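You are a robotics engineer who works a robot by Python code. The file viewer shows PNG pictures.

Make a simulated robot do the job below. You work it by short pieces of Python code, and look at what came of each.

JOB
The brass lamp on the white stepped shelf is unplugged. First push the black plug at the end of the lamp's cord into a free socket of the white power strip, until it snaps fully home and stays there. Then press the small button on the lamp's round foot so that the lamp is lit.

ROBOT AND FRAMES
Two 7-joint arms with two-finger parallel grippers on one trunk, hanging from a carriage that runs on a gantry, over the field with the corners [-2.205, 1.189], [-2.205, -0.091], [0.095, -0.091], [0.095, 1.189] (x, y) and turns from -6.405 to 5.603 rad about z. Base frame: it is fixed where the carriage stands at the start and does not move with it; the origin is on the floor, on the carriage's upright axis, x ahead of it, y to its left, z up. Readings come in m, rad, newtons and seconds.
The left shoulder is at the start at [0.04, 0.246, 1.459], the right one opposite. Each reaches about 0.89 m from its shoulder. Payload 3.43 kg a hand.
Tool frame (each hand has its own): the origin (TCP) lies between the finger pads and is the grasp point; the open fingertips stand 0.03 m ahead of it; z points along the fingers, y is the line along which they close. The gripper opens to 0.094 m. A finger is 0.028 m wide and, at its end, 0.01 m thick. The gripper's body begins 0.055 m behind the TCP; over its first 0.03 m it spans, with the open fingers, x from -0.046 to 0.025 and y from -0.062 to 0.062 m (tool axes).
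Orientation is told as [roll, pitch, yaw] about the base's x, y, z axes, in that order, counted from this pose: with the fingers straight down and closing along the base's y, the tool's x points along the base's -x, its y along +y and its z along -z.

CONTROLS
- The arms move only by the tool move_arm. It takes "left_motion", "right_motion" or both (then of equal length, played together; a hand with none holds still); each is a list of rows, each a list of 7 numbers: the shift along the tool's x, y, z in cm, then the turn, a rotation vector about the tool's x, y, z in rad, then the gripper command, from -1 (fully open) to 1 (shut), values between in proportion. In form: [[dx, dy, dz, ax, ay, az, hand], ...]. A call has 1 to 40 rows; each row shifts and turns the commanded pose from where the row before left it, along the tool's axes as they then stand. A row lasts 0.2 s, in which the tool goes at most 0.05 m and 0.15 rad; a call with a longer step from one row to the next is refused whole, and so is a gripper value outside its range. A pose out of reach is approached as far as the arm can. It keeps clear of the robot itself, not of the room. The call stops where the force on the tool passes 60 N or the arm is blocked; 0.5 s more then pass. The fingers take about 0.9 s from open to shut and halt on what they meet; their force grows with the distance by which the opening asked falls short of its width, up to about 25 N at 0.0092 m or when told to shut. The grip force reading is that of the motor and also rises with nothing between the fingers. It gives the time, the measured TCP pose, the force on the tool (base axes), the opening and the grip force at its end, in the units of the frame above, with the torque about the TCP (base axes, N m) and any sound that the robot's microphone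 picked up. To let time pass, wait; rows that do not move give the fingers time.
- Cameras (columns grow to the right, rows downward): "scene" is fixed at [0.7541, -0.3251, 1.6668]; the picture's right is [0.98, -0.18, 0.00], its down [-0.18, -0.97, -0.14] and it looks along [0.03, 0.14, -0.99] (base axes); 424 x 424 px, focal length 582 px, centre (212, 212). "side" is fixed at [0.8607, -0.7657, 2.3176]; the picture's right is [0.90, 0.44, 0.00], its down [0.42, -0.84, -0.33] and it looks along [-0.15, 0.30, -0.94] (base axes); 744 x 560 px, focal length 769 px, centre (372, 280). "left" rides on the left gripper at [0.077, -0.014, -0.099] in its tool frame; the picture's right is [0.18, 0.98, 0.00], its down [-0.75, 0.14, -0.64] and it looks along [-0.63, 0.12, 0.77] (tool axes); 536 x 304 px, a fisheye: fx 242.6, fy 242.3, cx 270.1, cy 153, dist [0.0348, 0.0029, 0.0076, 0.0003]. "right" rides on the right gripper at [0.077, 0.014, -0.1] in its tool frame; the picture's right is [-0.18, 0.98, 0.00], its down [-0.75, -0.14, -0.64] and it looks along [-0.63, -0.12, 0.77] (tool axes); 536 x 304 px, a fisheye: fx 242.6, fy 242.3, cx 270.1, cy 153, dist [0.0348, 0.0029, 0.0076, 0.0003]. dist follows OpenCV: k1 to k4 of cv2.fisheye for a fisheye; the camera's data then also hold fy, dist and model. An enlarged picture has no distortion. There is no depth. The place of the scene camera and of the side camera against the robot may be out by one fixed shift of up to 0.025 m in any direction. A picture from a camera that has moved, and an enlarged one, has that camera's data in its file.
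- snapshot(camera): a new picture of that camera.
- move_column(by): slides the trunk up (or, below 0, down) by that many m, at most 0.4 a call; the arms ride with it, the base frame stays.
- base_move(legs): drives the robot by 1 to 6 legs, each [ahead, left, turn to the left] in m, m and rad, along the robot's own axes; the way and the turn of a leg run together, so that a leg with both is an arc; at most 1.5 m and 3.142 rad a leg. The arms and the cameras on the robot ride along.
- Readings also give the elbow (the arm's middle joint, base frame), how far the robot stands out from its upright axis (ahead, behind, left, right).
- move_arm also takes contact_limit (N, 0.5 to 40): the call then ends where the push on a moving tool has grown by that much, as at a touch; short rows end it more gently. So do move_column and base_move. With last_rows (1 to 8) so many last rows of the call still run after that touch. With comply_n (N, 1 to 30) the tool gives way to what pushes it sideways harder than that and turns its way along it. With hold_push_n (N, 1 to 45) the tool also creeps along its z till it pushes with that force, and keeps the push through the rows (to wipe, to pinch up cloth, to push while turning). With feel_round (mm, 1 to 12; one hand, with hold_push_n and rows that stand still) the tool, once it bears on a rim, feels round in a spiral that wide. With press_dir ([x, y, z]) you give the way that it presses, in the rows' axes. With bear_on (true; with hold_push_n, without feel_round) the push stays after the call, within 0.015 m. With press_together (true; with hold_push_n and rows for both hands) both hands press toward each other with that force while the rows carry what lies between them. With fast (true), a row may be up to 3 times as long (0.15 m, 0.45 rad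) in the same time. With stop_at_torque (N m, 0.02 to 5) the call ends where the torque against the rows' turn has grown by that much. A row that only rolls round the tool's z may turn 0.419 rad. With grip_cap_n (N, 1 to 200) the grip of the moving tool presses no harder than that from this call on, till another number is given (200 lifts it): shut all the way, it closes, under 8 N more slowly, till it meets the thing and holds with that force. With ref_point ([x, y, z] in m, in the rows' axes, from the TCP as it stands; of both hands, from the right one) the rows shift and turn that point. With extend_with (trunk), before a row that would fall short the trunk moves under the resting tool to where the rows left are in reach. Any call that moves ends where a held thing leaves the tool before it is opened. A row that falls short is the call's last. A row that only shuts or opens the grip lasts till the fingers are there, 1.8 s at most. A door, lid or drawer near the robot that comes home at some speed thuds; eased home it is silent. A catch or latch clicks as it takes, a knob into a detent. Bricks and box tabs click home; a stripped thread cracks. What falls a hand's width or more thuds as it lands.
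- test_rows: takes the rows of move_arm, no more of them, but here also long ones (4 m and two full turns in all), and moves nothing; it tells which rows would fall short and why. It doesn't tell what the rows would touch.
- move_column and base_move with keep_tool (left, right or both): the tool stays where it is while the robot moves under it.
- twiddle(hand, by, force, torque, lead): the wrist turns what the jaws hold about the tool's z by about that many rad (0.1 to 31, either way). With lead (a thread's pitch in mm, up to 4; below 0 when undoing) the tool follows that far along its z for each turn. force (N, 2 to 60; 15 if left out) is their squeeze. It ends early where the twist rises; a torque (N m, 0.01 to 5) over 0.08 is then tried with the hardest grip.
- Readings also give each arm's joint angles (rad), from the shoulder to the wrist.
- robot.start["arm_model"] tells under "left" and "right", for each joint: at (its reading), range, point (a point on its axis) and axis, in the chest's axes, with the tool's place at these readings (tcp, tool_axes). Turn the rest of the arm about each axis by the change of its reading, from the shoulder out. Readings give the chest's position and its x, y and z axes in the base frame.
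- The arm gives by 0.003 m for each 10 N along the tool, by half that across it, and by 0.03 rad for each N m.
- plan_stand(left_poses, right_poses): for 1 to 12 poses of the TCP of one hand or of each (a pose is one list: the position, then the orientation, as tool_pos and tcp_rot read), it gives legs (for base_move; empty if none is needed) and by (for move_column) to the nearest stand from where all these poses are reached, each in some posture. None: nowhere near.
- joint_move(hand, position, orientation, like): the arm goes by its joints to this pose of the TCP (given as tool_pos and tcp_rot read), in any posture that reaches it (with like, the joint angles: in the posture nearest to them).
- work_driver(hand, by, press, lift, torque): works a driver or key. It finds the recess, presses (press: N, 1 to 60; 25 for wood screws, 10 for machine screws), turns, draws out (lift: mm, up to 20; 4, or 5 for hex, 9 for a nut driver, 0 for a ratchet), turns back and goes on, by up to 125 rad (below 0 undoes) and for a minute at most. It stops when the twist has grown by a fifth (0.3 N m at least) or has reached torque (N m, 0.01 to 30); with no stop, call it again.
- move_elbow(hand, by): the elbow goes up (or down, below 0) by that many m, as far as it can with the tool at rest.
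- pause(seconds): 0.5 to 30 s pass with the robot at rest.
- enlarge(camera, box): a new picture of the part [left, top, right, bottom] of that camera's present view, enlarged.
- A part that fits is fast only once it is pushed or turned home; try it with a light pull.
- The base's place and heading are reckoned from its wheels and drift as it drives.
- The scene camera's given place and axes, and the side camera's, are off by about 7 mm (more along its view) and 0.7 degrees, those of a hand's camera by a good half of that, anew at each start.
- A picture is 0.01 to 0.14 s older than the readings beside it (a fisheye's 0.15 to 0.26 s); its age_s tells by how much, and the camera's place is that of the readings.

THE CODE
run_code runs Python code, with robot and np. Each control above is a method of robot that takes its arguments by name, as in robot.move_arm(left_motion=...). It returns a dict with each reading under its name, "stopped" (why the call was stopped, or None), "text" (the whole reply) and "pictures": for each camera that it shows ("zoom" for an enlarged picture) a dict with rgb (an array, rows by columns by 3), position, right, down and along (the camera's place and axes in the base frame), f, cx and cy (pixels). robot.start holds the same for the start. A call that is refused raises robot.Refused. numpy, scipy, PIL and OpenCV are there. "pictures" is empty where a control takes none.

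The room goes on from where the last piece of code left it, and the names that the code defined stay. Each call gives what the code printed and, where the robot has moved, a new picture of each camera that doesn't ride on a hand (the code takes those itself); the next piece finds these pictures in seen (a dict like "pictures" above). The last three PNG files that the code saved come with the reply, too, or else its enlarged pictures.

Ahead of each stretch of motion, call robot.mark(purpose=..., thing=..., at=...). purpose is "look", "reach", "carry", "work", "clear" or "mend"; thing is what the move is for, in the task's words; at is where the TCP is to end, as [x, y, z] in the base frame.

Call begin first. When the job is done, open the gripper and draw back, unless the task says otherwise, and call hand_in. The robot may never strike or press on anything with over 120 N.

Request:
begin()

```text
The code runs in /workdir/runs/start0.
t: 0.0
left_tool_pos: [0.4586, 0.0641, 1.0234]
left_tcp_rot: [-0.001, 0.0, -0.002]
left_contact_force: [-0.1, -0.3, -0.8]
left_wrist_torque: [0.03, 0.01, 0.0]
left_finger_gap: 0.094
left_grasp_force: 0.1
left_joint angles: [0.204, -0.073, -0.426, 1.66, 0.061, -1.876, 0.374]
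left_elbow: [0.1356, 0.2044, 1.135]
right_tool_pos: [0.2371, -0.215, 0.9867]
right_tcp_rot: [0.0, 0.0, 0.002]
right_contact_force: [0.4, 0.4, 0.1]
right_wrist_torque: [0.03, -0.01, 0.03]
right_finger_gap: 0.0942
right_grasp_force: 0.1
right_joint angles: [-0.349, 0.51, -0.632, 2.26, 1.033, -1.768, -0.25]
right_elbow: [-0.0408, -0.3952, 1.1628]
trunk travel left (down, up): [-0.612, 0.169]
robot x, y, heading: [0.0005, 0.0003, 0.003]
stands out: [0.509, 0.117, 0.308, 0.475]
chest position: [0.0001, 0.0001, 1.4605]
chest axes: [[1.0, 0.0, 0.0], [0.0, 1.0, 0.0], [0.0, 0.0, 1.0]]
at 0 s; pictures: scene, side
```

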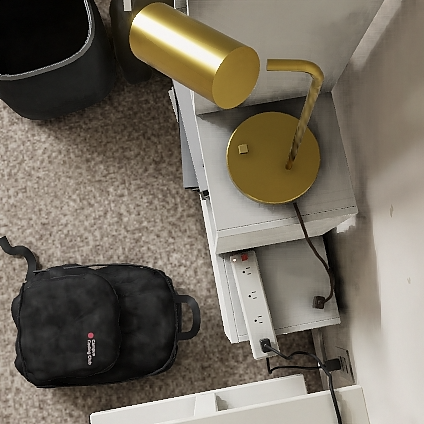

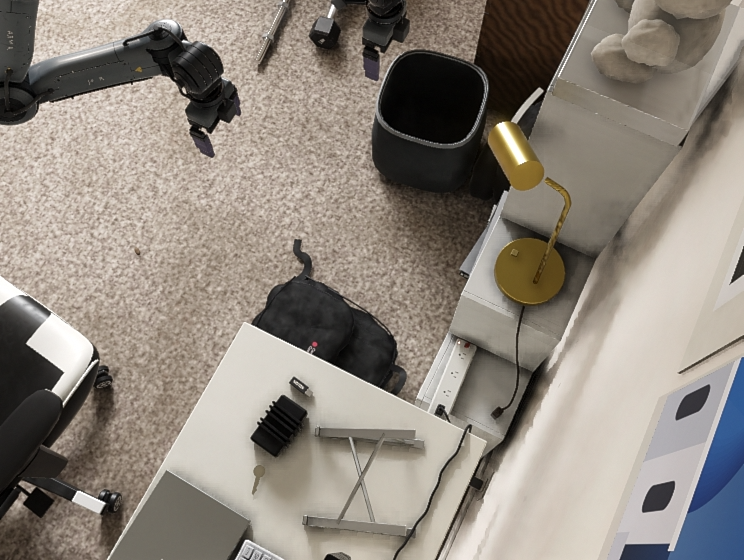

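```python
from PIL import Image
import cv2, json
print(robot.start.keys())
for k,v in robot.start['pictures'].items():
    print(k,{a:b for a,b in v.items() if a!='rgb'})
print(robot.start['arm_model'])
def save(p,name):
    Image.fromarray(np.asarray(p['rgb']).astype('uint8')).save(name)
r=robot.enlarge(camera='scene',box=[215,235,355,375]); z1=r['pictures']['zoom']; save(z1,'z1.png')
print({a:b for a,b in z1.items() if a!='rgb'}, z1['rgb'].shape)
r=robot.enlarge(camera='side',box=[410,320,540,450]); z2=r['pictures']['zoom']; save(z2,'z2.png')
print({a:b for a,b in z2.items() if a!='rgb'}, z2['rgb'].shape)
```

```text
dict_keys(['stopped', 'text', 't', 'left_tool_pos', 'left_tcp_rot', 'left_contact_force', 'left_wrist_torque', 'left_finger_gap', 'left_grasp_force', 'left_joint angles', 'left_elbow', 'right_tool_pos', 'right_tcp_rot', 'right_contact_force', 'right_wrist_torque', 'right_finger_gap', 'right_grasp_force', 'right_joint angles', 'right_elbow', 'trunk travel left (down, up)', 'robot x, y, heading', 'stands out', 'chest position', 'chest axes', 'pictures', 'arm_model'])
scene {'position': array([ 0.7541, -0.3251,  1.6668]), 'right': array([ 0.9835, -0.1809,  0.    ]), 'down': array([-0.179 , -0.9731, -0.1449]), 'along': array([ 0.0262,  0.1425, -0.9894]), 'f': 582.5, 'cx': 212.0, 'cy': 212.0, 'age_s': 0.083}
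right {'position': array([ 0.1595, -0.2008,  1.0862]), 'right': array([ 1.834e-01,  9.831e-01, -7.000e-04]), 'down': array([ 0.754 , -0.1402,  0.6418]), 'along': array([ 0.6307, -0.1182, -0.7669]), 'f': 242.6, 'cx': 270.1, 'cy': 153.0, 'fy': 242.3, 'dist': array([0.0348, 0.0029, 0.0076, 0.0003]), 'model': 'fisheye', 'age_s': 0.179}
left {'position': array([0.3835, 0.0486, 1.1227]), 'right': array([-1.838e-01,  9.829e-01,  6.000e-04]), 'down': array([0.7534, 0.1405, 0.6425]), 'along': array([ 0.6314,  0.1185, -0.7664]), 'f': 242.6, 'cx': 270.1, 'cy': 153.0, 'fy': 242.3, 'dist': array([0.0348, 0.0029, 0.0076, 0.0003]), 'model': 'fisheye', 'age_s': 0.202}
side {'position': array([ 0.8607, -0.7657,  2.3176]), 'right': array([0.8959, 0.4442, 0.    ]), 'down': array([ 0.4186, -0.8444, -0.3342]), 'along': array([-0.1485,  0.2994, -0.9425]), 'f': 769.3, 'cx': 372.0, 'cy': 280.0, 'age_s': 0.095}
{'left': {'at': [0.20438, -0.0733, -0.42638, 1.66016, 0.06196, -1.87675, 0.37263], 'range': [[-1.15192, 2.96706], [-0.40143, 2.56563], [-2.56563, 2.56563], [0.03491, 2.51327], [-1.46608, 1.46608], [-2.00713, 2.00713], [-3.00197, 3.00197]], 'point': [[0.04, 0.1732, 0.0], [0.04, 0.2462, 0.0], [0.0606, 0.2387, -0.0992], [0.1363, 0.2085, -0.3241], [0.3895, 0.0906, -0.2688], [0.4589, 0.0635, -0.2453], [0.4589, 0.0635, -0.3003]], 'axis': [[0.0, -1.0, 0.0], [0.9792, 0.0, 0.203], [-0.2024, 0.0732, 0.9766], [-0.4185, -0.908, -0.0186], [-0.2806, 0.1097, 0.9535], [-0.3642, -0.9313, 0.0], [-0.0001, 0.0, 1.0]], 'slides': [False, False, False, False, False, False, False], 'tcp': [0.4589, 0.0635, -0.4353], 'tool_axes': [[-1.0, 0.0001, -0.0001], [0.0001, 1.0, 0.0], [0.0001, 0.0, -1.0]]}, 'right': {'at': [-0.34924, 0.50964, -0.63146, 2.2602, 1.03289, -1.76819, -0.24958], 'range': [[-1.15192, 2.96706], [-0.40143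, 2.56563], [-2.56563, 2.56563], [0.03491, 2.51327], [-1.46608, 1.46608], [-2.00713, 2.00713], [-3.00197, 3.00197]], 'point': [[0.04, -0.1732, 0.0], [0.04, -0.2462, 0.0], [0.0096, -0.2958, -0.0833], [-0.0406, -0.3953, -0.295], [0.1632, -0.1965, -0.2974], [0.2375, -0.2154, -0.2821], [0.2375, -0.2154, -0.3371]], 'axis': [[0.0, -1.0, 0.0], [-0.9396, 0.0, 0.3422], [-0.2987, -0.4878, -0.8202], [0.6894, -0.7046, 0.168], [0.1892, -0.0486, -0.9807], [-0.2473, -0.9689, 0.0003], [-0.0007, -0.0002, -1.0]], 'slides': [False, False, False, False, False, False, False], 'tcp': [0.2374, -0.2155, -0.4721], 'tool_axes': [[-1.0, 0.0003, 0.0007], [0.0003, 1.0, -0.0002], [-0.0007, -0.0002, -1.0]]}}
{'position': array([ 0.7541, -0.3251,  1.6668]), 'right': array([ 0.9835, -0.1809,  0.    ]), 'down': array([-0.179 , -0.9731, -0.1449]), 'along': array([ 0.0262,  0.1425, -0.9894]), 'f': 1764.0, 'cx': -9.1, 'cy': -69.7, 'age_s': 0.083} (424, 424, 3)
{'position': array([ 0.8607, -0.7657,  2.3176]), 'right': array([0.8959, 0.4442, 0.    ]), 'down': array([ 0.4186, -0.8444, -0.3342]), 'along': array([-0.1485,  0.2994, -0.9425]), 'f': 3313.9, 'cx': -71.7, 'cy': -172.3, 'age_s': 0.095} (560, 744, 3)
at 0 s; pictures: z1.png, z2.png
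```

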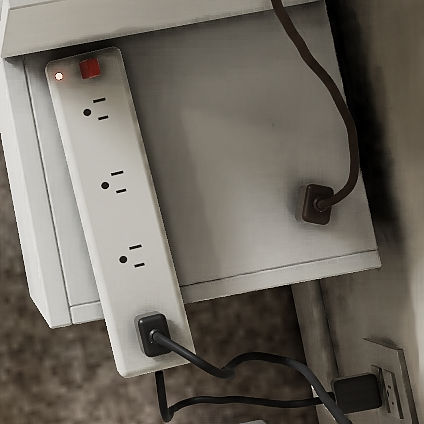

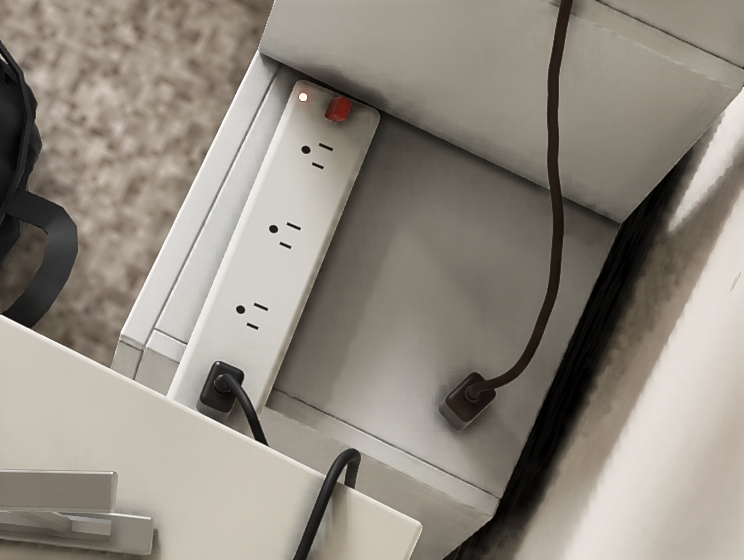

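```python
def zoom(cam,box,name=None,scale=1):
    r=robot.enlarge(camera=cam,box=box); z=r['pictures']['zoom']
    if name:
        im=Image.fromarray(np.asarray(z['rgb']).astype('uint8'))
        if scale!=1: im=im.resize((im.width*scale,im.height*scale),Image.BICUBIC)
        im.save(name)
    return z
def ray(p,u,v):
    if p.get('model')=='fisheye':
        K=np.array([[p['f'],0,p['cx']],[0,p['fy'],p['cy']],[0,0,1]])
        xy=cv2.fisheye.undistortPoints(np.array([[[u,v]]],float),K,np.array(p['dist']))[0,0]
    else:
        xy=[(u-p['cx'])/p['f'],(v-p['cy'])/p['f']]
    d=xy[0]*np.array(p['right'])+xy[1]*np.array(p['down'])+np.array(p['along'])
    return np.array(p['position']),d/np.linalg.norm(d)
def tri(*rays):
    A=np.zeros((3,3));b=np.zeros(3)
    for o,d in rays:
        M=np.eye(3)-np.outer(d,d);A+=M;b+=M@o
    x=np.linalg.solve(A,b)
    return x,[float(np.linalg.norm(np.cross(x-o,d))) for o,d in rays]
def onz(r,z):
    o,d=r; return o+d*(z-o[2])/d[2]
def proj(p,X):
    X=np.array(X,float)-p['position']; c=np.array([X@p['right'],X@p['down'],X@p['along']])
    if p.get('model')=='fisheye':
        K=np.array([[p['f'],0,p['cx']],[0,p['fy'],p['cy']],[0,0,1]])
        return cv2.fisheye.distortPoints(np.array([[c[:2]/c[2]]]),K,np.array(p['dist']))[0,0]
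    return np.array([p['cx']+p['f']*c[0]/c[2],p['cy']+p['f']*c[1]/c[2]])
np.set_printoptions(precision=4,suppress=True)
for n,a,b in [('led',(58.5,76),(303,97)),('g1',(87,112),(306,149.5)),('g2',(105,185),(273.5,229)),('g3',(123,259.5),(240.5,309.5)),('plugtop',(319,204),(474,392)),('otherplug',(157,337),(225,381)),('stepcorner_wall',(381,266),(497,513)),('stepcorner_front',(52,328),(112,366))]:
    print(n,tri(ray(z1,*a),ray(z2,*b)))
z3=zoom('scene',[295,278,343,326],'z3.png',2)
z4=zoom('side',[475,392,525,432],'z4.png')
z5=zoom('scene',[215,100,335,220],'z5.png',2)
```

```text
led (array([ 0.8226, -0.2602,  0.5594]), [0.014703825473762668, 0.014703825473762684])
g1 (array([ 0.8362, -0.2853,  0.5549]), [0.014689303085879714, 0.014689303085879677])
g2 (array([ 0.8387, -0.3322,  0.5512]), [0.014426718599143393, 0.014426718599143263])
g3 (array([ 0.8411, -0.3795,  0.5493]), [0.014312770311070751, 0.014312770311070455])
plugtop (array([ 0.9706, -0.366 ,  0.5433]), [0.01606014049966545, 0.016060140499665823])
otherplug (array([ 0.8497, -0.426 ,  0.5882]), [0.014224450627685509, 0.01422445062768546])
stepcorner_wall (array([ 1.0091, -0.4131,  0.5081]), [0.017076282166762012, 0.017076282166762154])
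stepcorner_front (array([ 0.7904, -0.4206,  0.4636]), [0.013124850844396213, 0.013124850844396338])
at 0 s; pictures: z3.png, z4.png, z5.png
```

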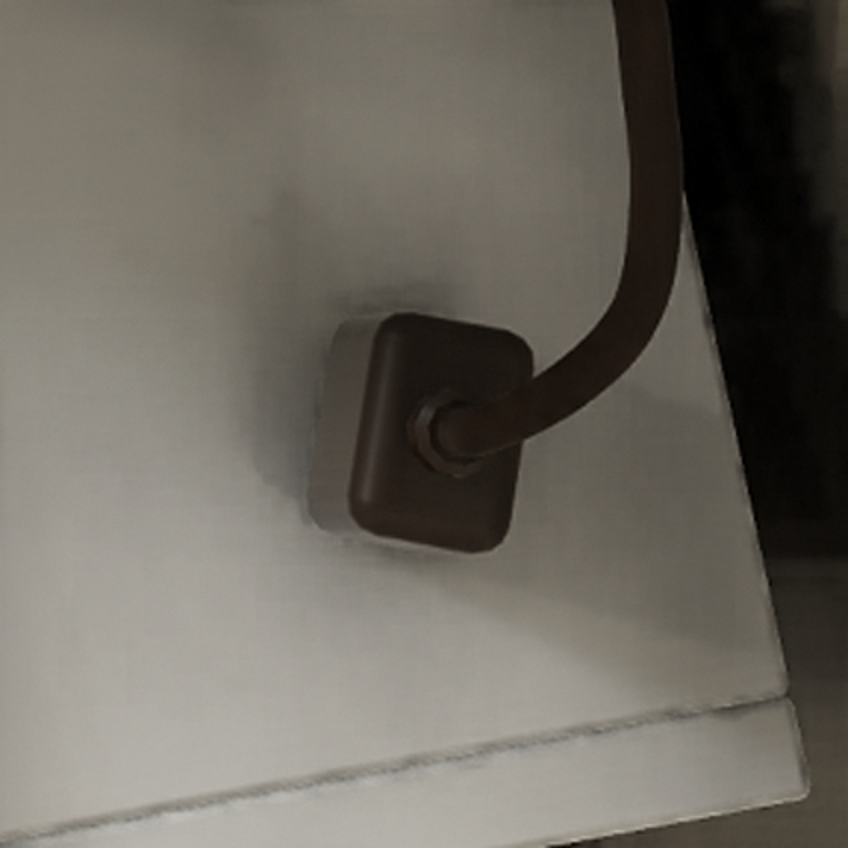

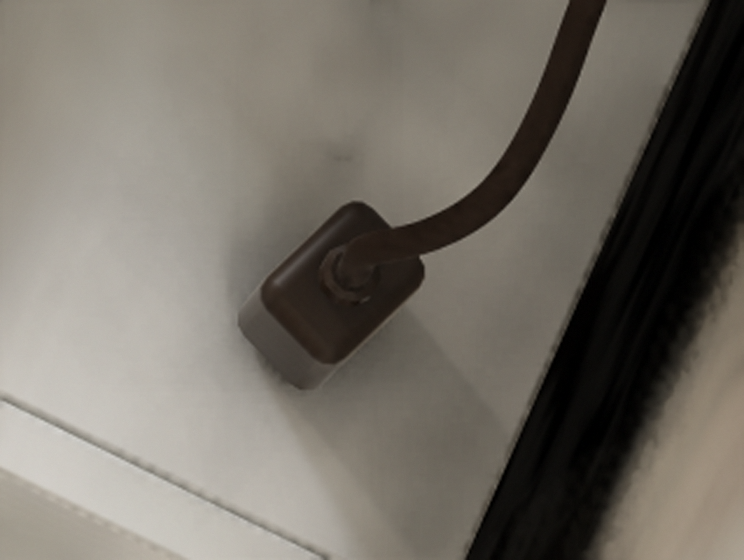

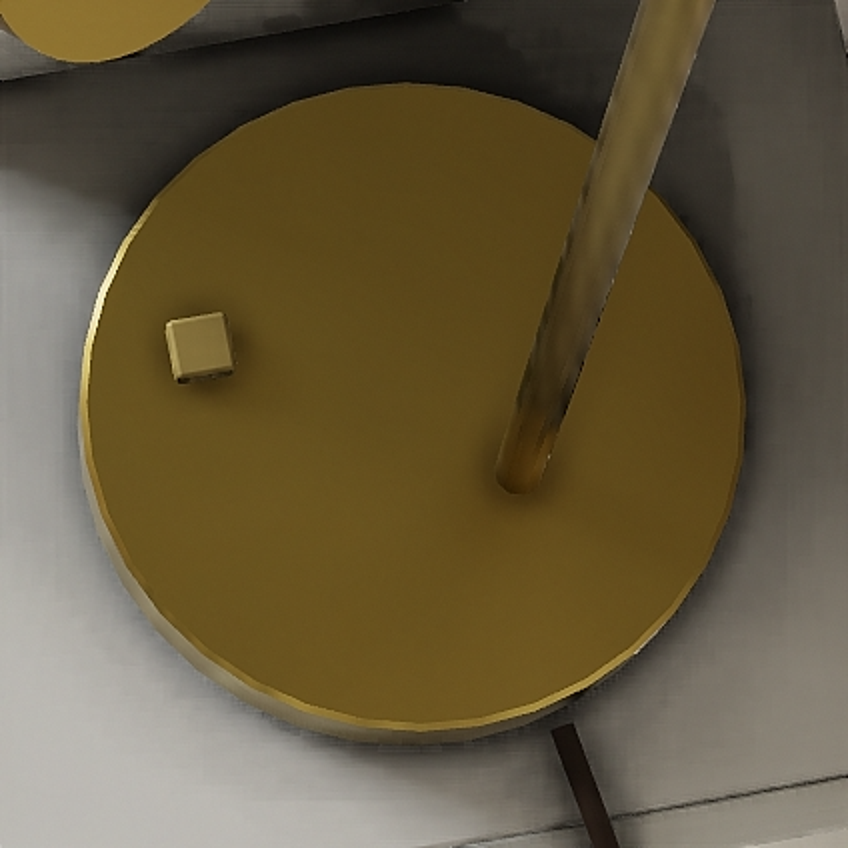

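```python
def snap(cam,name=None,scale=2):
    p=robot.snapshot(camera=cam)['pictures'][cam]
    if name:
        im=Image.fromarray(np.asarray(p['rgb']).astype('uint8'))
        im=im.resize((im.width*scale,im.height*scale),Image.BICUBIC); im.save(name)
    return p
L0=snap('left','L0.png');R0=snap('right','R0.png');S0=snap('side','S0.png');C0=snap('scene')
```

```text
at 0 s; pictures: L0.png, R0.png, S0.png
```

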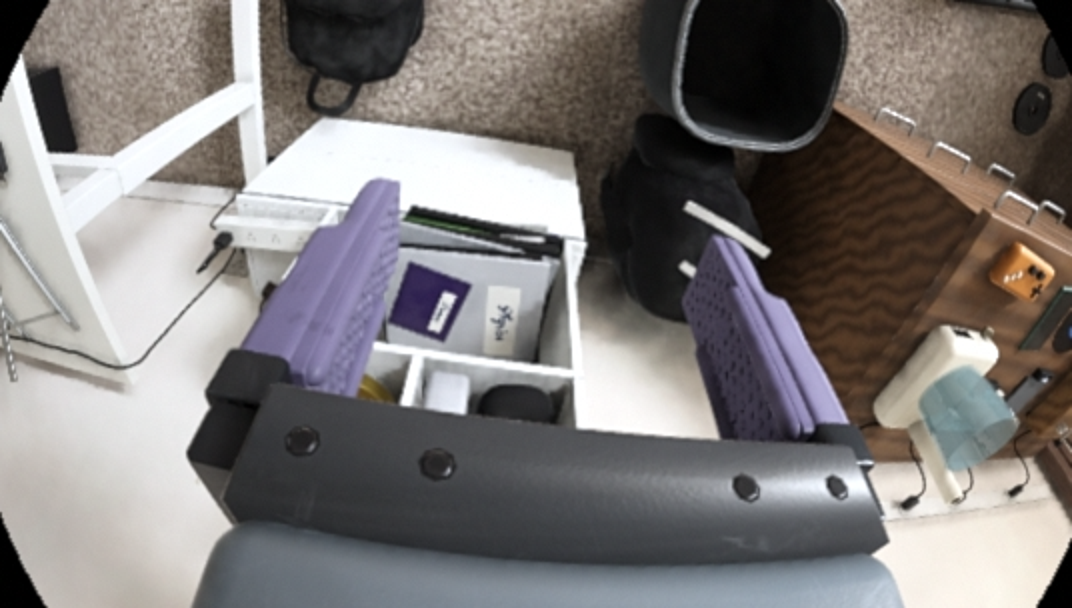

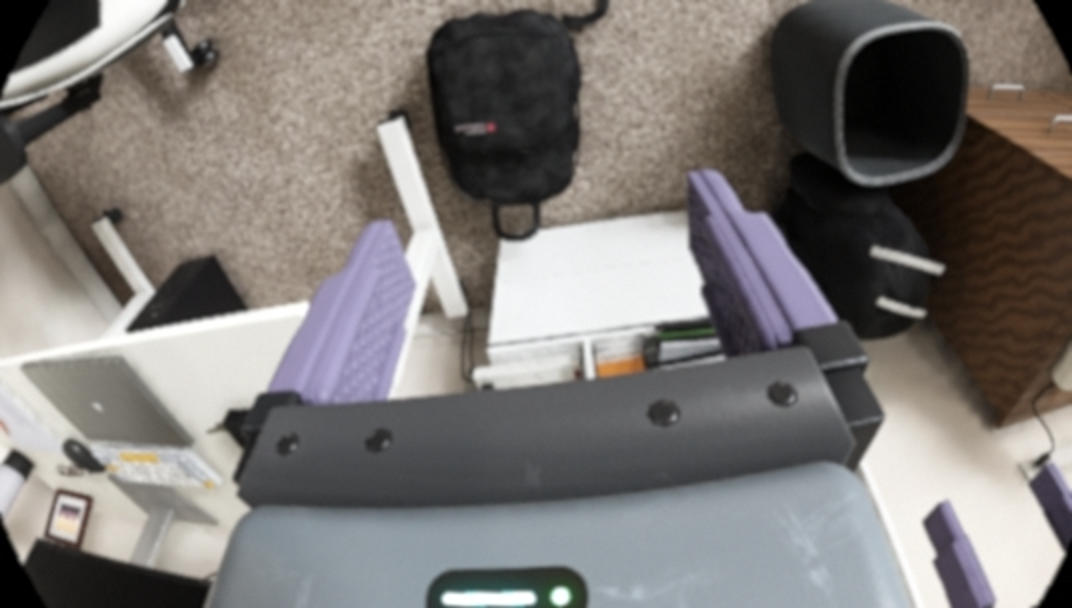

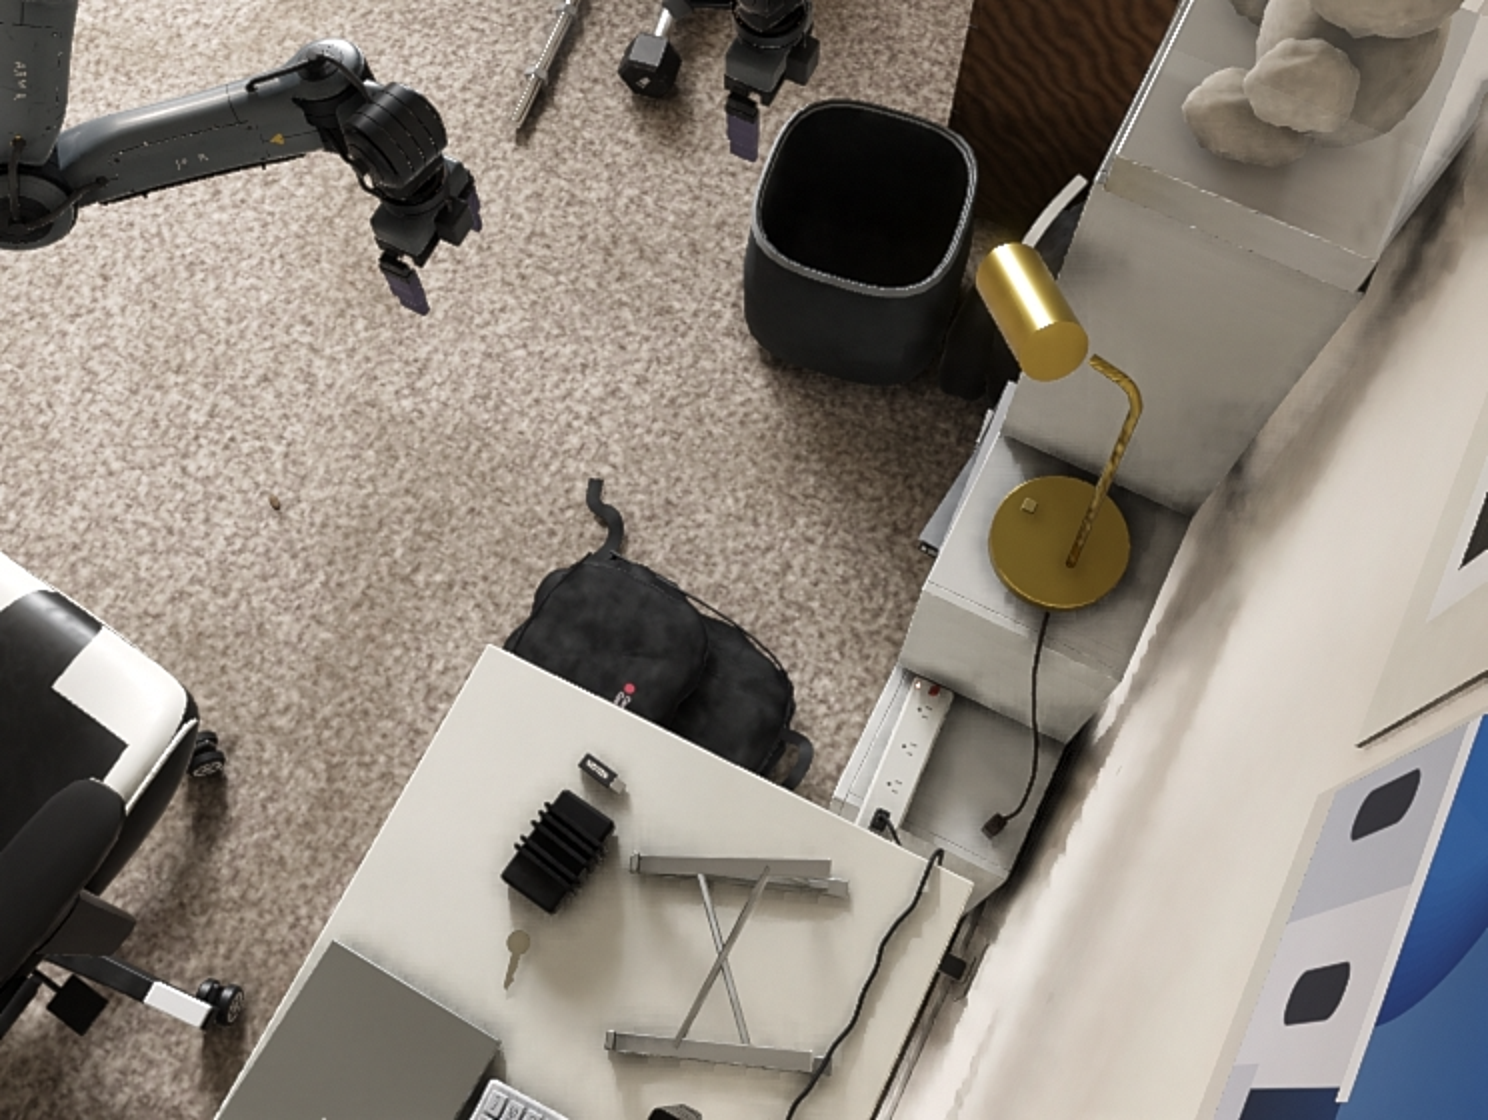

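```python
zl1=zoom('left',[90,85,190,160],'zl1.png',2)
print({a:b for a,b in zl1.items() if a!='rgb'}, zl1['rgb'].shape)
zr1=zoom('right',[215,140,335,205],'zr1.png',2)
print({a:b for a,b in zr1.items() if a!='rgb'}, zr1['rgb'].shape)
zl2=zoom('left',[0,50,300,230],'zl2.png',2)
```

```text
{'position': array([0.3835, 0.0486, 1.1227]), 'right': array([-0.1838,  0.9829,  0.0006]), 'down': array([0.7534, 0.1405, 0.6425]), 'along': array([ 0.6314,  0.1185, -0.7664]), 'f': 931.4, 'cx': 853.5, 'cy': 413.1, 'age_s': 0.202} (536, 536, 3)
{'position': array([ 0.1595, -0.2008,  1.0862]), 'right': array([ 0.1834,  0.9831, -0.0007]), 'down': array([ 0.754 , -0.1402,  0.6418]), 'along': array([ 0.6307, -0.1182, -0.7669]), 'f': 1048.7, 'cx': 245.0, 'cy': 179.8, 'age_s': 0.179} (536, 536, 3)
at 0 s; pictures: zl1.png, zr1.png, zl2.png
```

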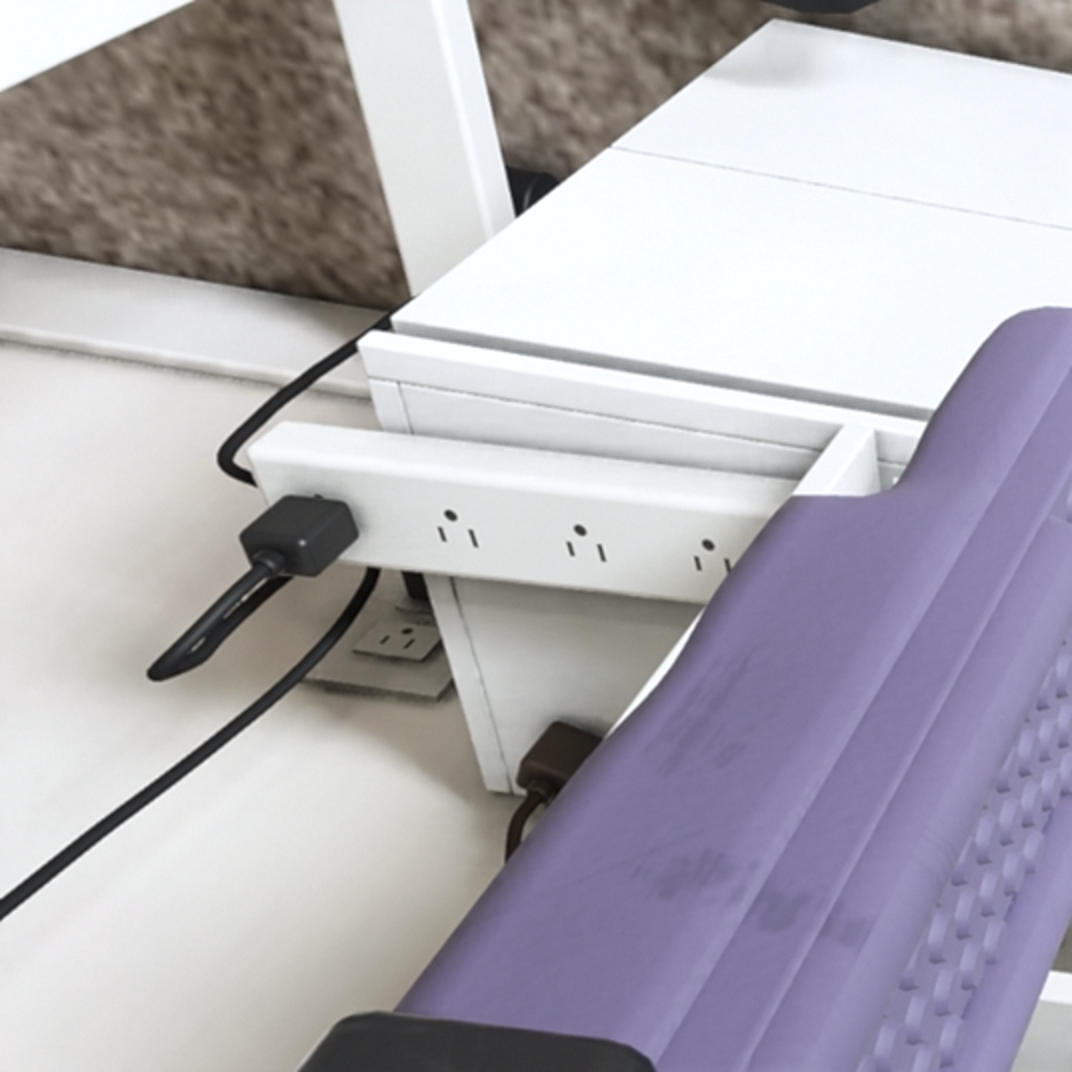

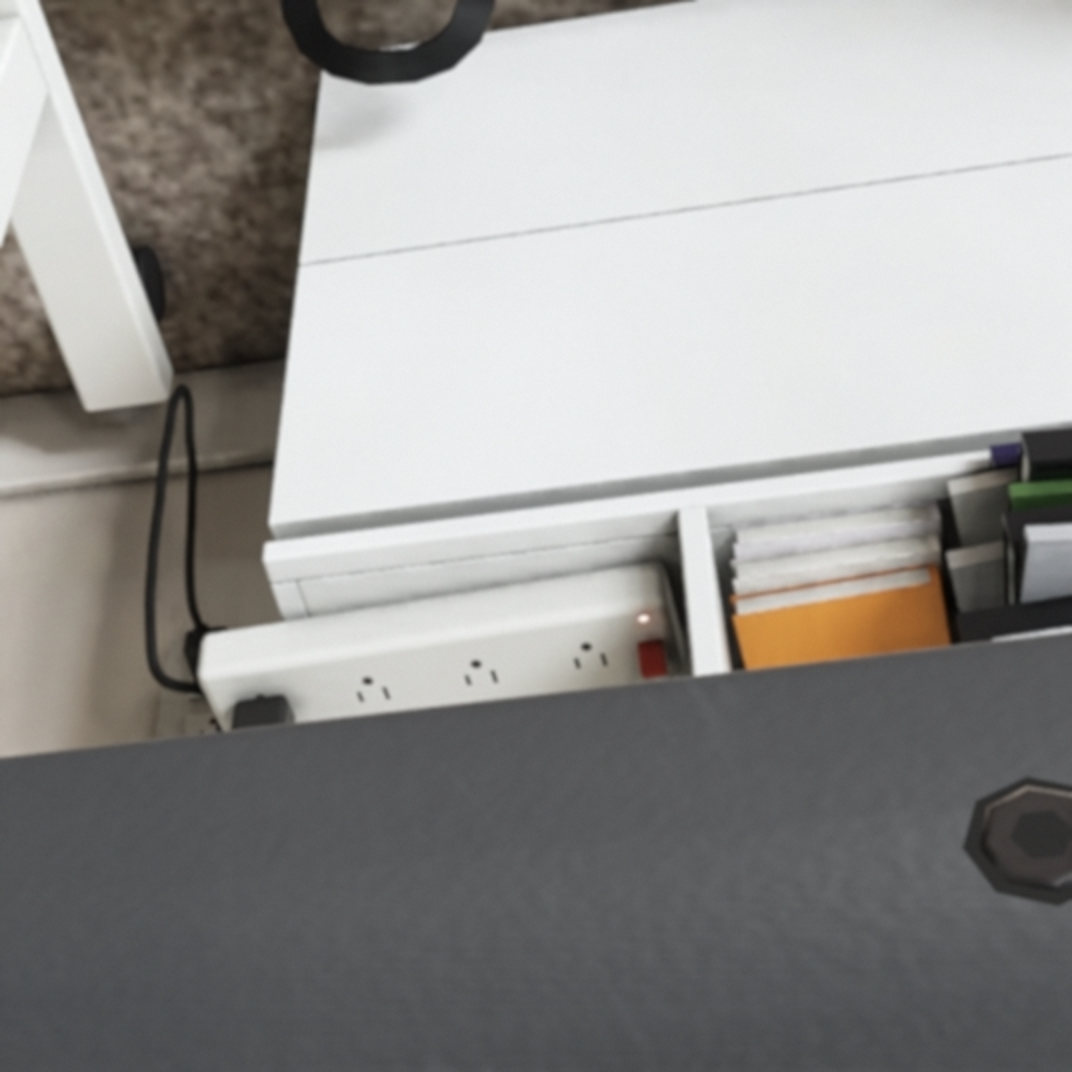

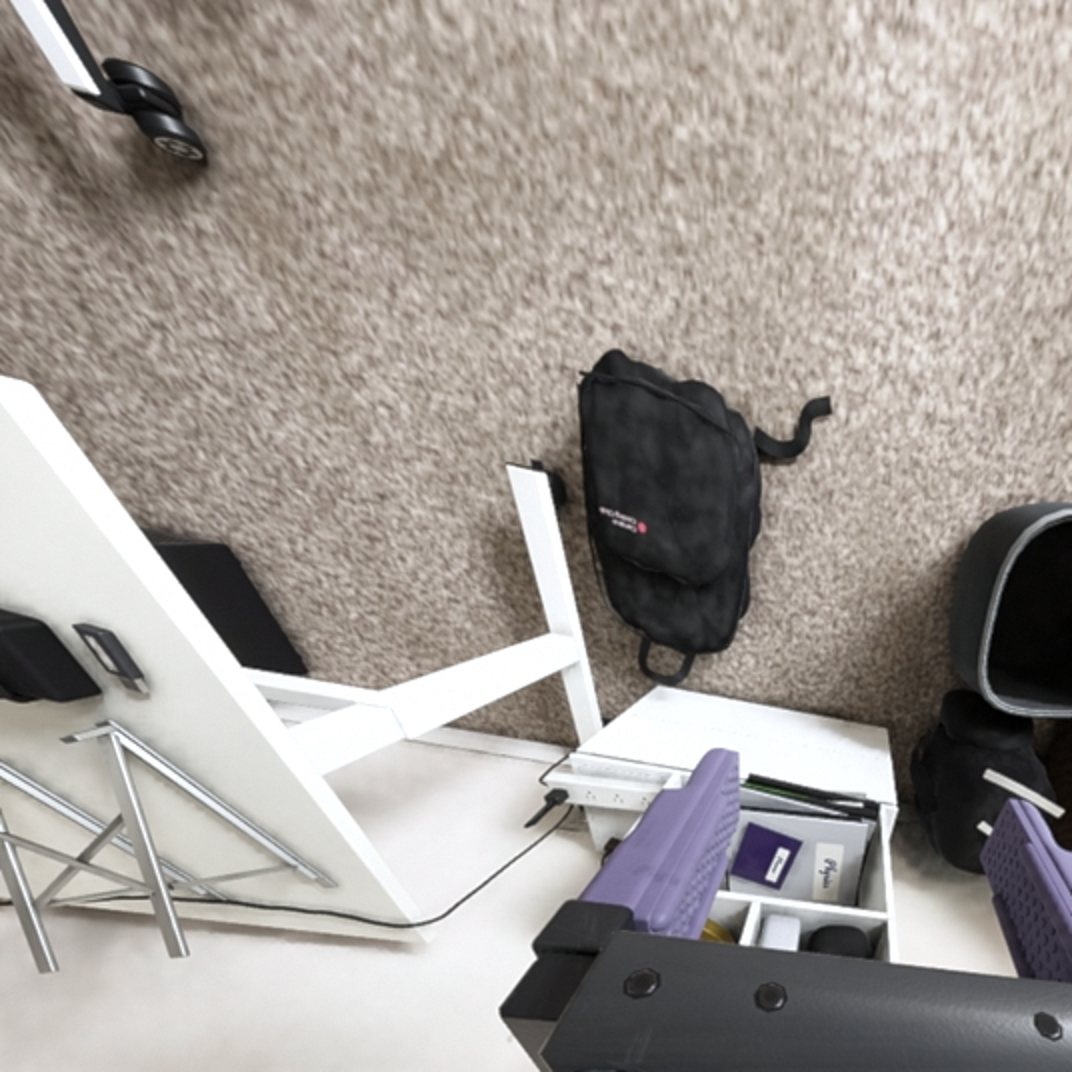

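```python
for n,rs in [('g1',[ray(z1,87,112),ray(z2,306,149.5),ray(zl1,709/2,545/2),ray(zr1,586.5/2,647/2)]),
 ('g2',[ray(z1,105,185),ray(z2,273.5,229),ray(zl1,290,265),ray(zr1,238,332)]),
 ('g3',[ray(z1,123,259.5),ray(z2,240.5,309.5),ray(zl1,450.5/2,515/2),ray(zr1,184,681/2)]),
 ('dot',[ray(C0,91,336),ray(S0,629/2,689/2),ray(zl2,641/2,527/2),ray(R0,491/2,127/2)])]:
    print(n,tri(*rs)); print('  hands',tri(*rs[2:]))
zs2=zoom('side',[150,50,290,170],'zs2.png',1)
zs3=zoom('side',[440,100,640,320],'zs3.png',2)
Image.fromarray(C0['rgb']).resize((1272,1272),Image.BICUBIC).save('C0.png')
print(zs2['rgb'].shape,zs3['rgb'].shape)
```

```text
g1 (array([ 0.8383, -0.2759,  0.4757]), [0.015666213140310317, 0.019731574709113752, 0.00691175646360328, 0.011400383646352243])
  hands (array([ 0.8697, -0.2898,  0.4387]), [0.001764657181556434, 0.0017646571815563262])
g2 (array([ 0.8407, -0.3255,  0.4754]), [0.01567219223948061, 0.019411315471102194, 0.006902685118411188, 0.011017405991664475])
  hands (array([ 0.8711, -0.3414,  0.4396]), [0.0020067207273664718, 0.0020067207273664826])
g3 (array([ 0.8431, -0.3751,  0.4751]), [0.016163732598629386, 0.019104240505956563, 0.0070424657515389694, 0.01040814468851969])
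  hands (array([ 0.8726, -0.3925,  0.4406]), [0.0021534119522703477, 0.0021534119522704756])
dot (array([ 0.4526, -0.3478,  0.1781]), [0.02157749623763222, 0.016605304523988878, 0.012145364678765602, 0.007541607455262699])
  hands (array([ 0.4652, -0.362 ,  0.1195]), [0.001248522134940579, 0.001248522134940451])
(560, 744, 3) (560, 744, 3)
at 0 s; pictures: zs2.png, zs3.png, C0.png
```

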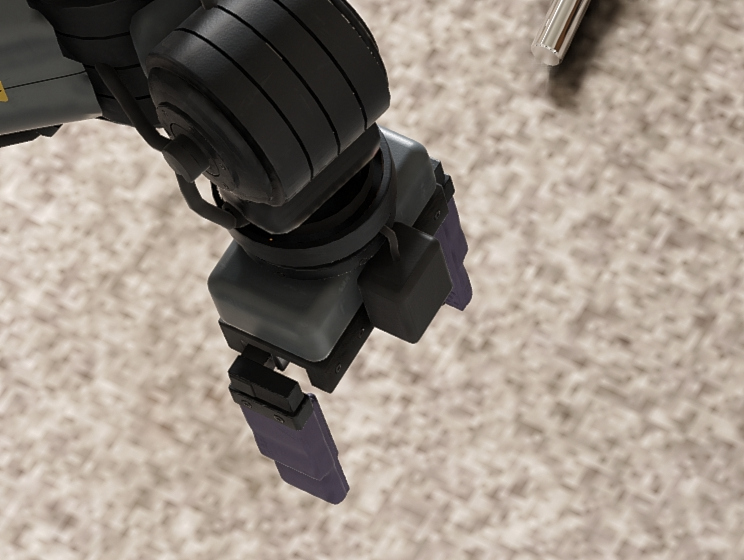

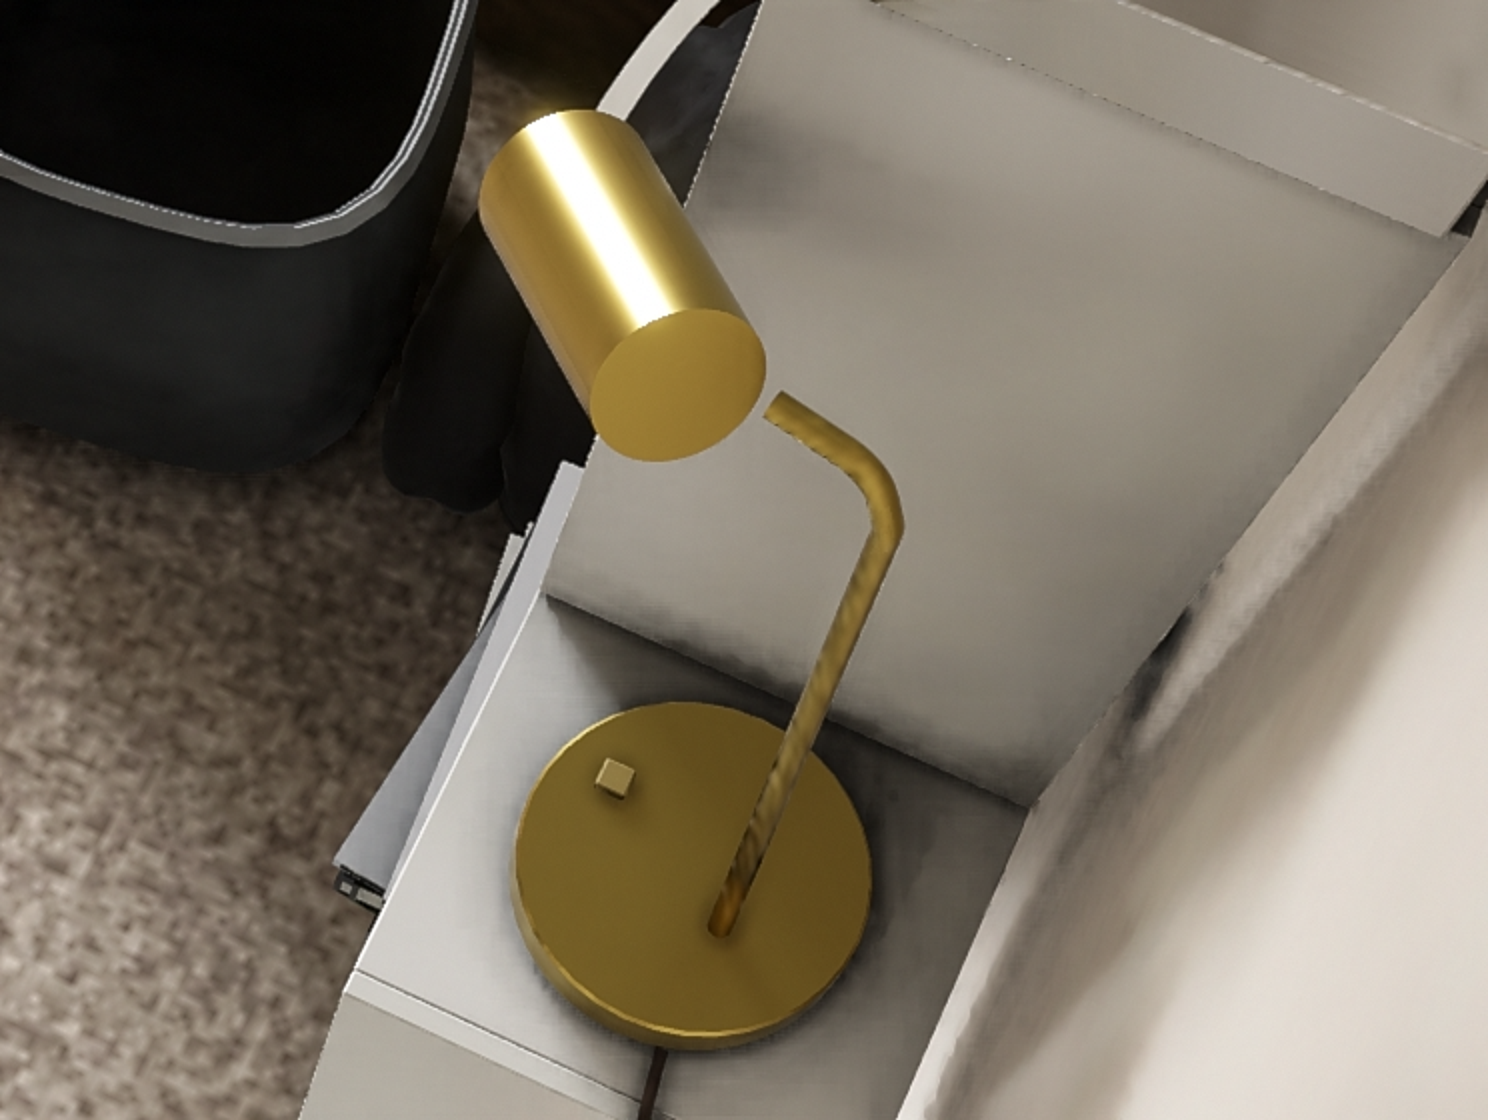

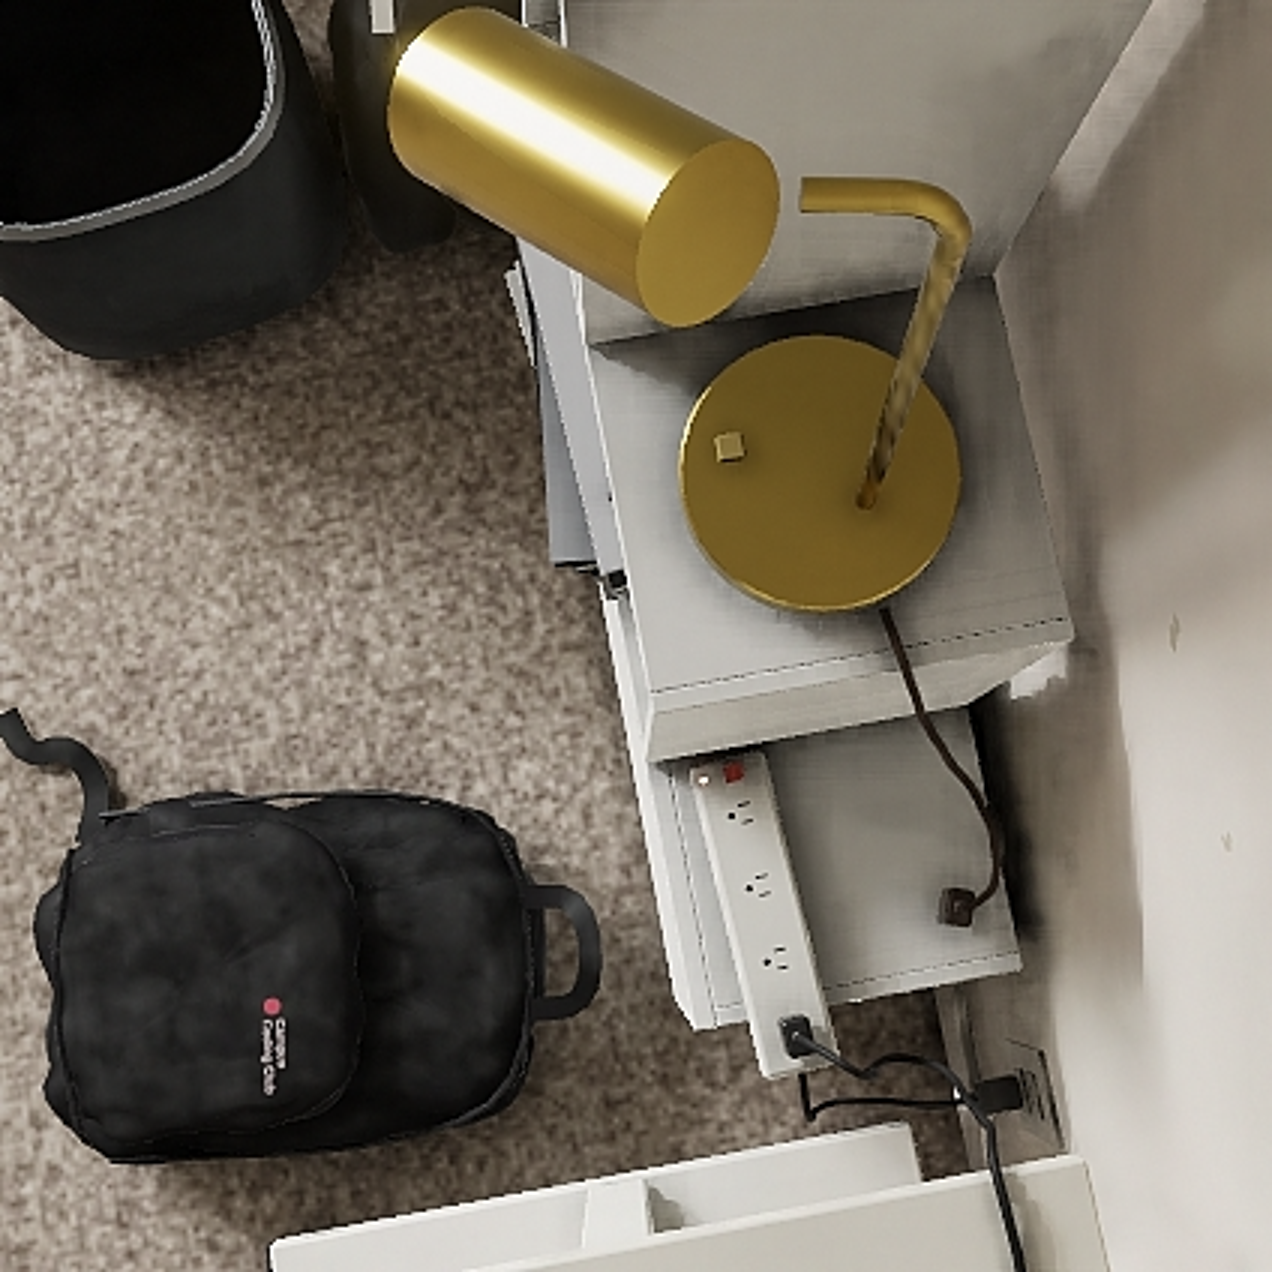

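```python
from scipy.spatial.transform import Rotation as Rot
from scipy.optimize import least_squares
for p,c in [(z1,'scene'),(z3,'scene'),(z5,'scene'),(C0,'scene'),(z2,'side'),(z4,'side'),(S0,'side'),(zs2,'side'),(zs3,'side'),(L0,'left'),(zl1,'left'),(zl2,'left'),(R0,'right'),(zr1,'right')]: p['cam']=c
def camR(p):
    M=np.array([p['right'],p['down'],p['along']]).T
    U,_,Vt=np.linalg.svd(M); return U@Vt
def cdir(p,u,v):
    o,d=ray(p,u,v); c=np.linalg.solve(np.array([p['right'],p['down'],p['along']]).T,d); return c/np.linalg.norm(c)
obs=[]
def add(n,p,u,v,s=1,sig=1.0): obs.append((n,p,cdir(p,u/s,v/s),sig/p['f'],camR(p)))
add('g1',z1,87,112);add('g1',z2,306,149.5);add('g1',zl1,709,545,2);add('g1',zr1,586.5,647,2)
add('g2',z1,105,185);add('g2',z2,273.5,229);add('g2',zl1,580,530,2);add('g2',zr1,476,664,2)
add('g3',z1,123,259.5);add('g3',z2,240.5,309.5);add('g3',zl1,450.5,515,2);add('g3',zr1,368,681,2)
add('led',z1,58.5,76);add('led',z2,303,97);add('led',zr1,644,619,2)
add('dot',C0,272,1006,3,.5);add('dot',S0,629,689,2,.5);add('dot',zl2,641,527,2,.5);add('dot',R0,491,127,2,.7)
add('stepwall',z1,381,266,1,2);add('stepwall',z2,497,513,1,3);add('stepwall',zl1,487,790,2,2)
add('seam',z1,72,308,1,2);add('seam',z2,154,329,1,2);add('seam',zl1,398,381,2,1.5);add('seam',zr1,297,579,2,1.5)
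add('deskwall',C0,1085,1158,3,1);add('deskwall',z2,421,523,1,3);add('deskwall',zl2,427,941,2,1.5)
add('footfront',C0,273,1241,3,1);add('footfront',zl2,545,473,2,1.5);add('footfront',R0,403,118,2,1.5)
add('button',z5,199,344,2,1);add('button',zs3,615,775,2,1)
add('rodend',C0,802,194,3,1);add('rodend',zs3,773,404,2,2)
add('shadeback',C0,708,233,3,1);add('shadeback',zs3,678,385,2,2)
add('shadefront',C0,455,95,3,3);add('shadefront',zs3,566,185,2,6)
add('rodfoot',z5,520,473,2,2);add('rodfoot',zs3,721,925,2,2)
add('rodbend',C0,948,213,3,2);add('rodbend',zs3,882,495,2,5)
add('midseamfront',C0,649,692,3,1);add('midseamfront',zs3,355,970,2,2)
add('midinwall',C0,995,276,3,1);add('midinwall',zs3,1030,806,2,2)
add('midinfront',C0,589,346,3,1);add('midinfront',zs3,546,594,2,2)
add('midwall',C0,1074,637,3,1);add('midwall',z2,743,85,1,8)
add('plugtop',z3,441,432,2,3);add('plugtop',z4,343,281,1,3)
add('strap',C0,10,712,3,2);add('strap',S0,595,480,2,1);add('strap',zl2,822,398,2,1)
add('rtip',zs2,315,496,1,6)
known={'rtip':(np.array([0.2371,-0.215-0.054,0.9867-0.03]),0.003)}
cams=['scene','side','left','right']
def BA(obs,known,extra=None,verbose=True):
    names=sorted({o[0] for o in obs})
    X0=[]
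    for n in names:
        rs=[(o[1]['position'],o[4]@o[2]) for o in obs if o[0]==n]
        X0.append(known[n][0] if n in known else tri(*rs)[0])
    x0=np.concatenate([np.zeros(27),np.ravel(X0)])
    def res(x):
        C={c:x[6*i:6*i+6] for i,c in enumerate(cams)}; sh=x[24:27]
        Rc={c:Rot.from_rotvec(C[c][3:]).as_matrix() for c in cams}
        P={n:x[27+3*i:30+3*i] for i,n in enumerate(names)}
        r=[]
        for n,p,d,s,R in obs:
            c=p['cam']; o=p['position']+R@C[c][:3]+(sh if c in('scene','side') else 0)
            q=(R@Rc[c]).T@(P[n]-o); q/=np.linalg.norm(q)
            r+=list((q-d)/s)
        for c in cams:
            k=1 if c in('scene','side') else .55
            r+=list(C[c][:3]/(np.array([.005,.005,.008])*k))+list(C[c][3:]/(np.radians(.5)*k))
        r+=list(sh/.012)
        for n,(X,s) in known.items():
            if n in P: r+=list((P[n]-X)/s)
        if extra: r+=extra(P)
        return np.array(r)
    s=least_squares(res,x0,loss='soft_l1',f_scale=2.0,x_scale=0.01)
    x=s.x
    cov=np.linalg.pinv(s.jac.T@s.jac); sd=np.sqrt(np.diag(cov))
    P={n:x[27+3*i:30+3*i] for i,n in enumerate(names)}
    C={c:x[6*i:6*i+6] for i,c in enumerate(cams)};C['sh']=x[24:27]
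    if verbose:
        for i,n in enumerate(names): print(n,P[n],'+-',sd[27+3*i:30+3*i],[round(float(np.linalg.norm(s.fun[3*j:3*j+3])),1) for j,o in enumerate(obs) if o[0]==n])
        print(C)
    return P,C
def extra(P):
    return [(P['g1'][2]-P['g3'][2])/.0005,(P['g1'][2]-P['g2'][2])/.0005,(P['stepwall'][2]-P['seam'][2])/.002,(P['midinwall'][2]-P['midseamfront'][2])/.003,(P['midinfront'][2]-P['midseamfront'][2])/.003,(P['midwall'][2]-P['midseamfront'][2])/.003]
P,C=BA(obs,known,extra)
def corr(p):
    q=dict(p);c=p['cam'];R=camR(p)
    q['position']=p['position']+R@C[c][:3]+(C['sh'] if c in('scene','side') else 0)
    R=R@Rot.from_rotvec(C[c][3:]).as_matrix();q['right'],q['down'],q['along']=R.T
    return q
```

```text
button [ 0.8639 -0.1027  0.7592] +- [0.0058 0.0042 0.0092] [0.0, 0.0]
deskwall [ 0.9724 -0.497   0.7407] +- [0.0064 0.0046 0.0069] [0.4, 0.2, 0.9]
dot [ 0.4559 -0.3566  0.1451] +- [0.0041 0.0041 0.0116] [0.1, 0.5, 0.5, 0.6]
footfront [ 0.4128 -0.5549  0.0753] +- [0.0052 0.0066 0.0179] [0.4, 0.5, 0.7]
g1 [ 0.848  -0.2827  0.4608] +- [0.0057 0.0035 0.007 ] [0.2, 0.1, 0.5, 0.4]
g2 [ 0.8504 -0.333   0.4608] +- [0.0057 0.0037 0.007 ] [0.3, 0.1, 0.2, 0.3]
g3 [ 0.8528 -0.3833  0.4608] +- [0.0057 0.0039 0.007 ] [0.1, 0.0, 0.0, 0.2]
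led [ 0.8336 -0.2554  0.4616] +- [0.0056 0.0034 0.0071] [0.4, 0.3, 0.1]
midinfront [ 0.8024 -0.0261  0.7327] +- [0.0056 0.0049 0.0096] [0.6, 0.6]
midinwall [ 1.0298 -0.0267  0.7333] +- [0.0073 0.0051 0.0094] [0.4, 0.5]
midseamfront [ 0.7992 -0.2214  0.7328] +- [0.0053 0.0038 0.0092] [0.4, 0.4]
midwall [ 1.0288 -0.2328  0.733 ] +- [0.0074 0.0041 0.0095] [0.2, 0.4]
plugtop [ 0.9882 -0.3714  0.4629] +- [0.0067 0.0042 0.0078] [0.2, 0.1]
rodbend [ 0.9043 -0.1379  1.1395] +- [0.0071 0.0084 0.0166] [0.0, 0.0]
rodend [ 0.8597 -0.1255  1.1442] +- [0.006  0.0075 0.0129] [0.0, 0.1]
rodfoot [ 0.9298 -0.1441  0.7555] +- [0.0064 0.0043 0.0108] [0.1, 0.3]
rtip [ 0.2387 -0.2687  0.9561] +- [0.0029 0.0027 0.0029] [0.5]
seam [ 0.8134 -0.4092  0.4307] +- [0.0055 0.004  0.0074] [1.1, 0.4, 0.4, 0.5]
shadeback [ 0.8288 -0.1321  1.1427] +- [0.0058 0.0079 0.0143] [0.0, 0.0]
shadefront [ 0.7586 -0.034   1.0654] +- [0.0065 0.0307 0.0563] [0.2, 0.3]
stepwall [ 1.0283 -0.4201  0.4316] +- [0.0072 0.0045 0.0076] [0.8, 1.3, 0.4]
strap [ 0.2203 -0.0495  0.0153] +- [0.0068 0.0058 0.023 ] [1.4, 0.1, 1.1]
{'scene': array([ 0.0044, -0.0025,  0.0027,  0.0094,  0.0051,  0.0003]), 'side': array([-0.0047,  0.0014, -0.0006, -0.0051, -0.0058,  0.0019]), 'left': array([-0.0006, -0.0019, -0.0007,  0.0054, -0.002 ,  0.0006]), 'right': array([ 0.001 ,  0.0007, -0.0046, -0.0015,  0.0019, -0.0031]), 'sh': array([ 0.0076, -0.0082, -0.0055])}
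at 0 s; pictures: none, as the robot has not moved
```

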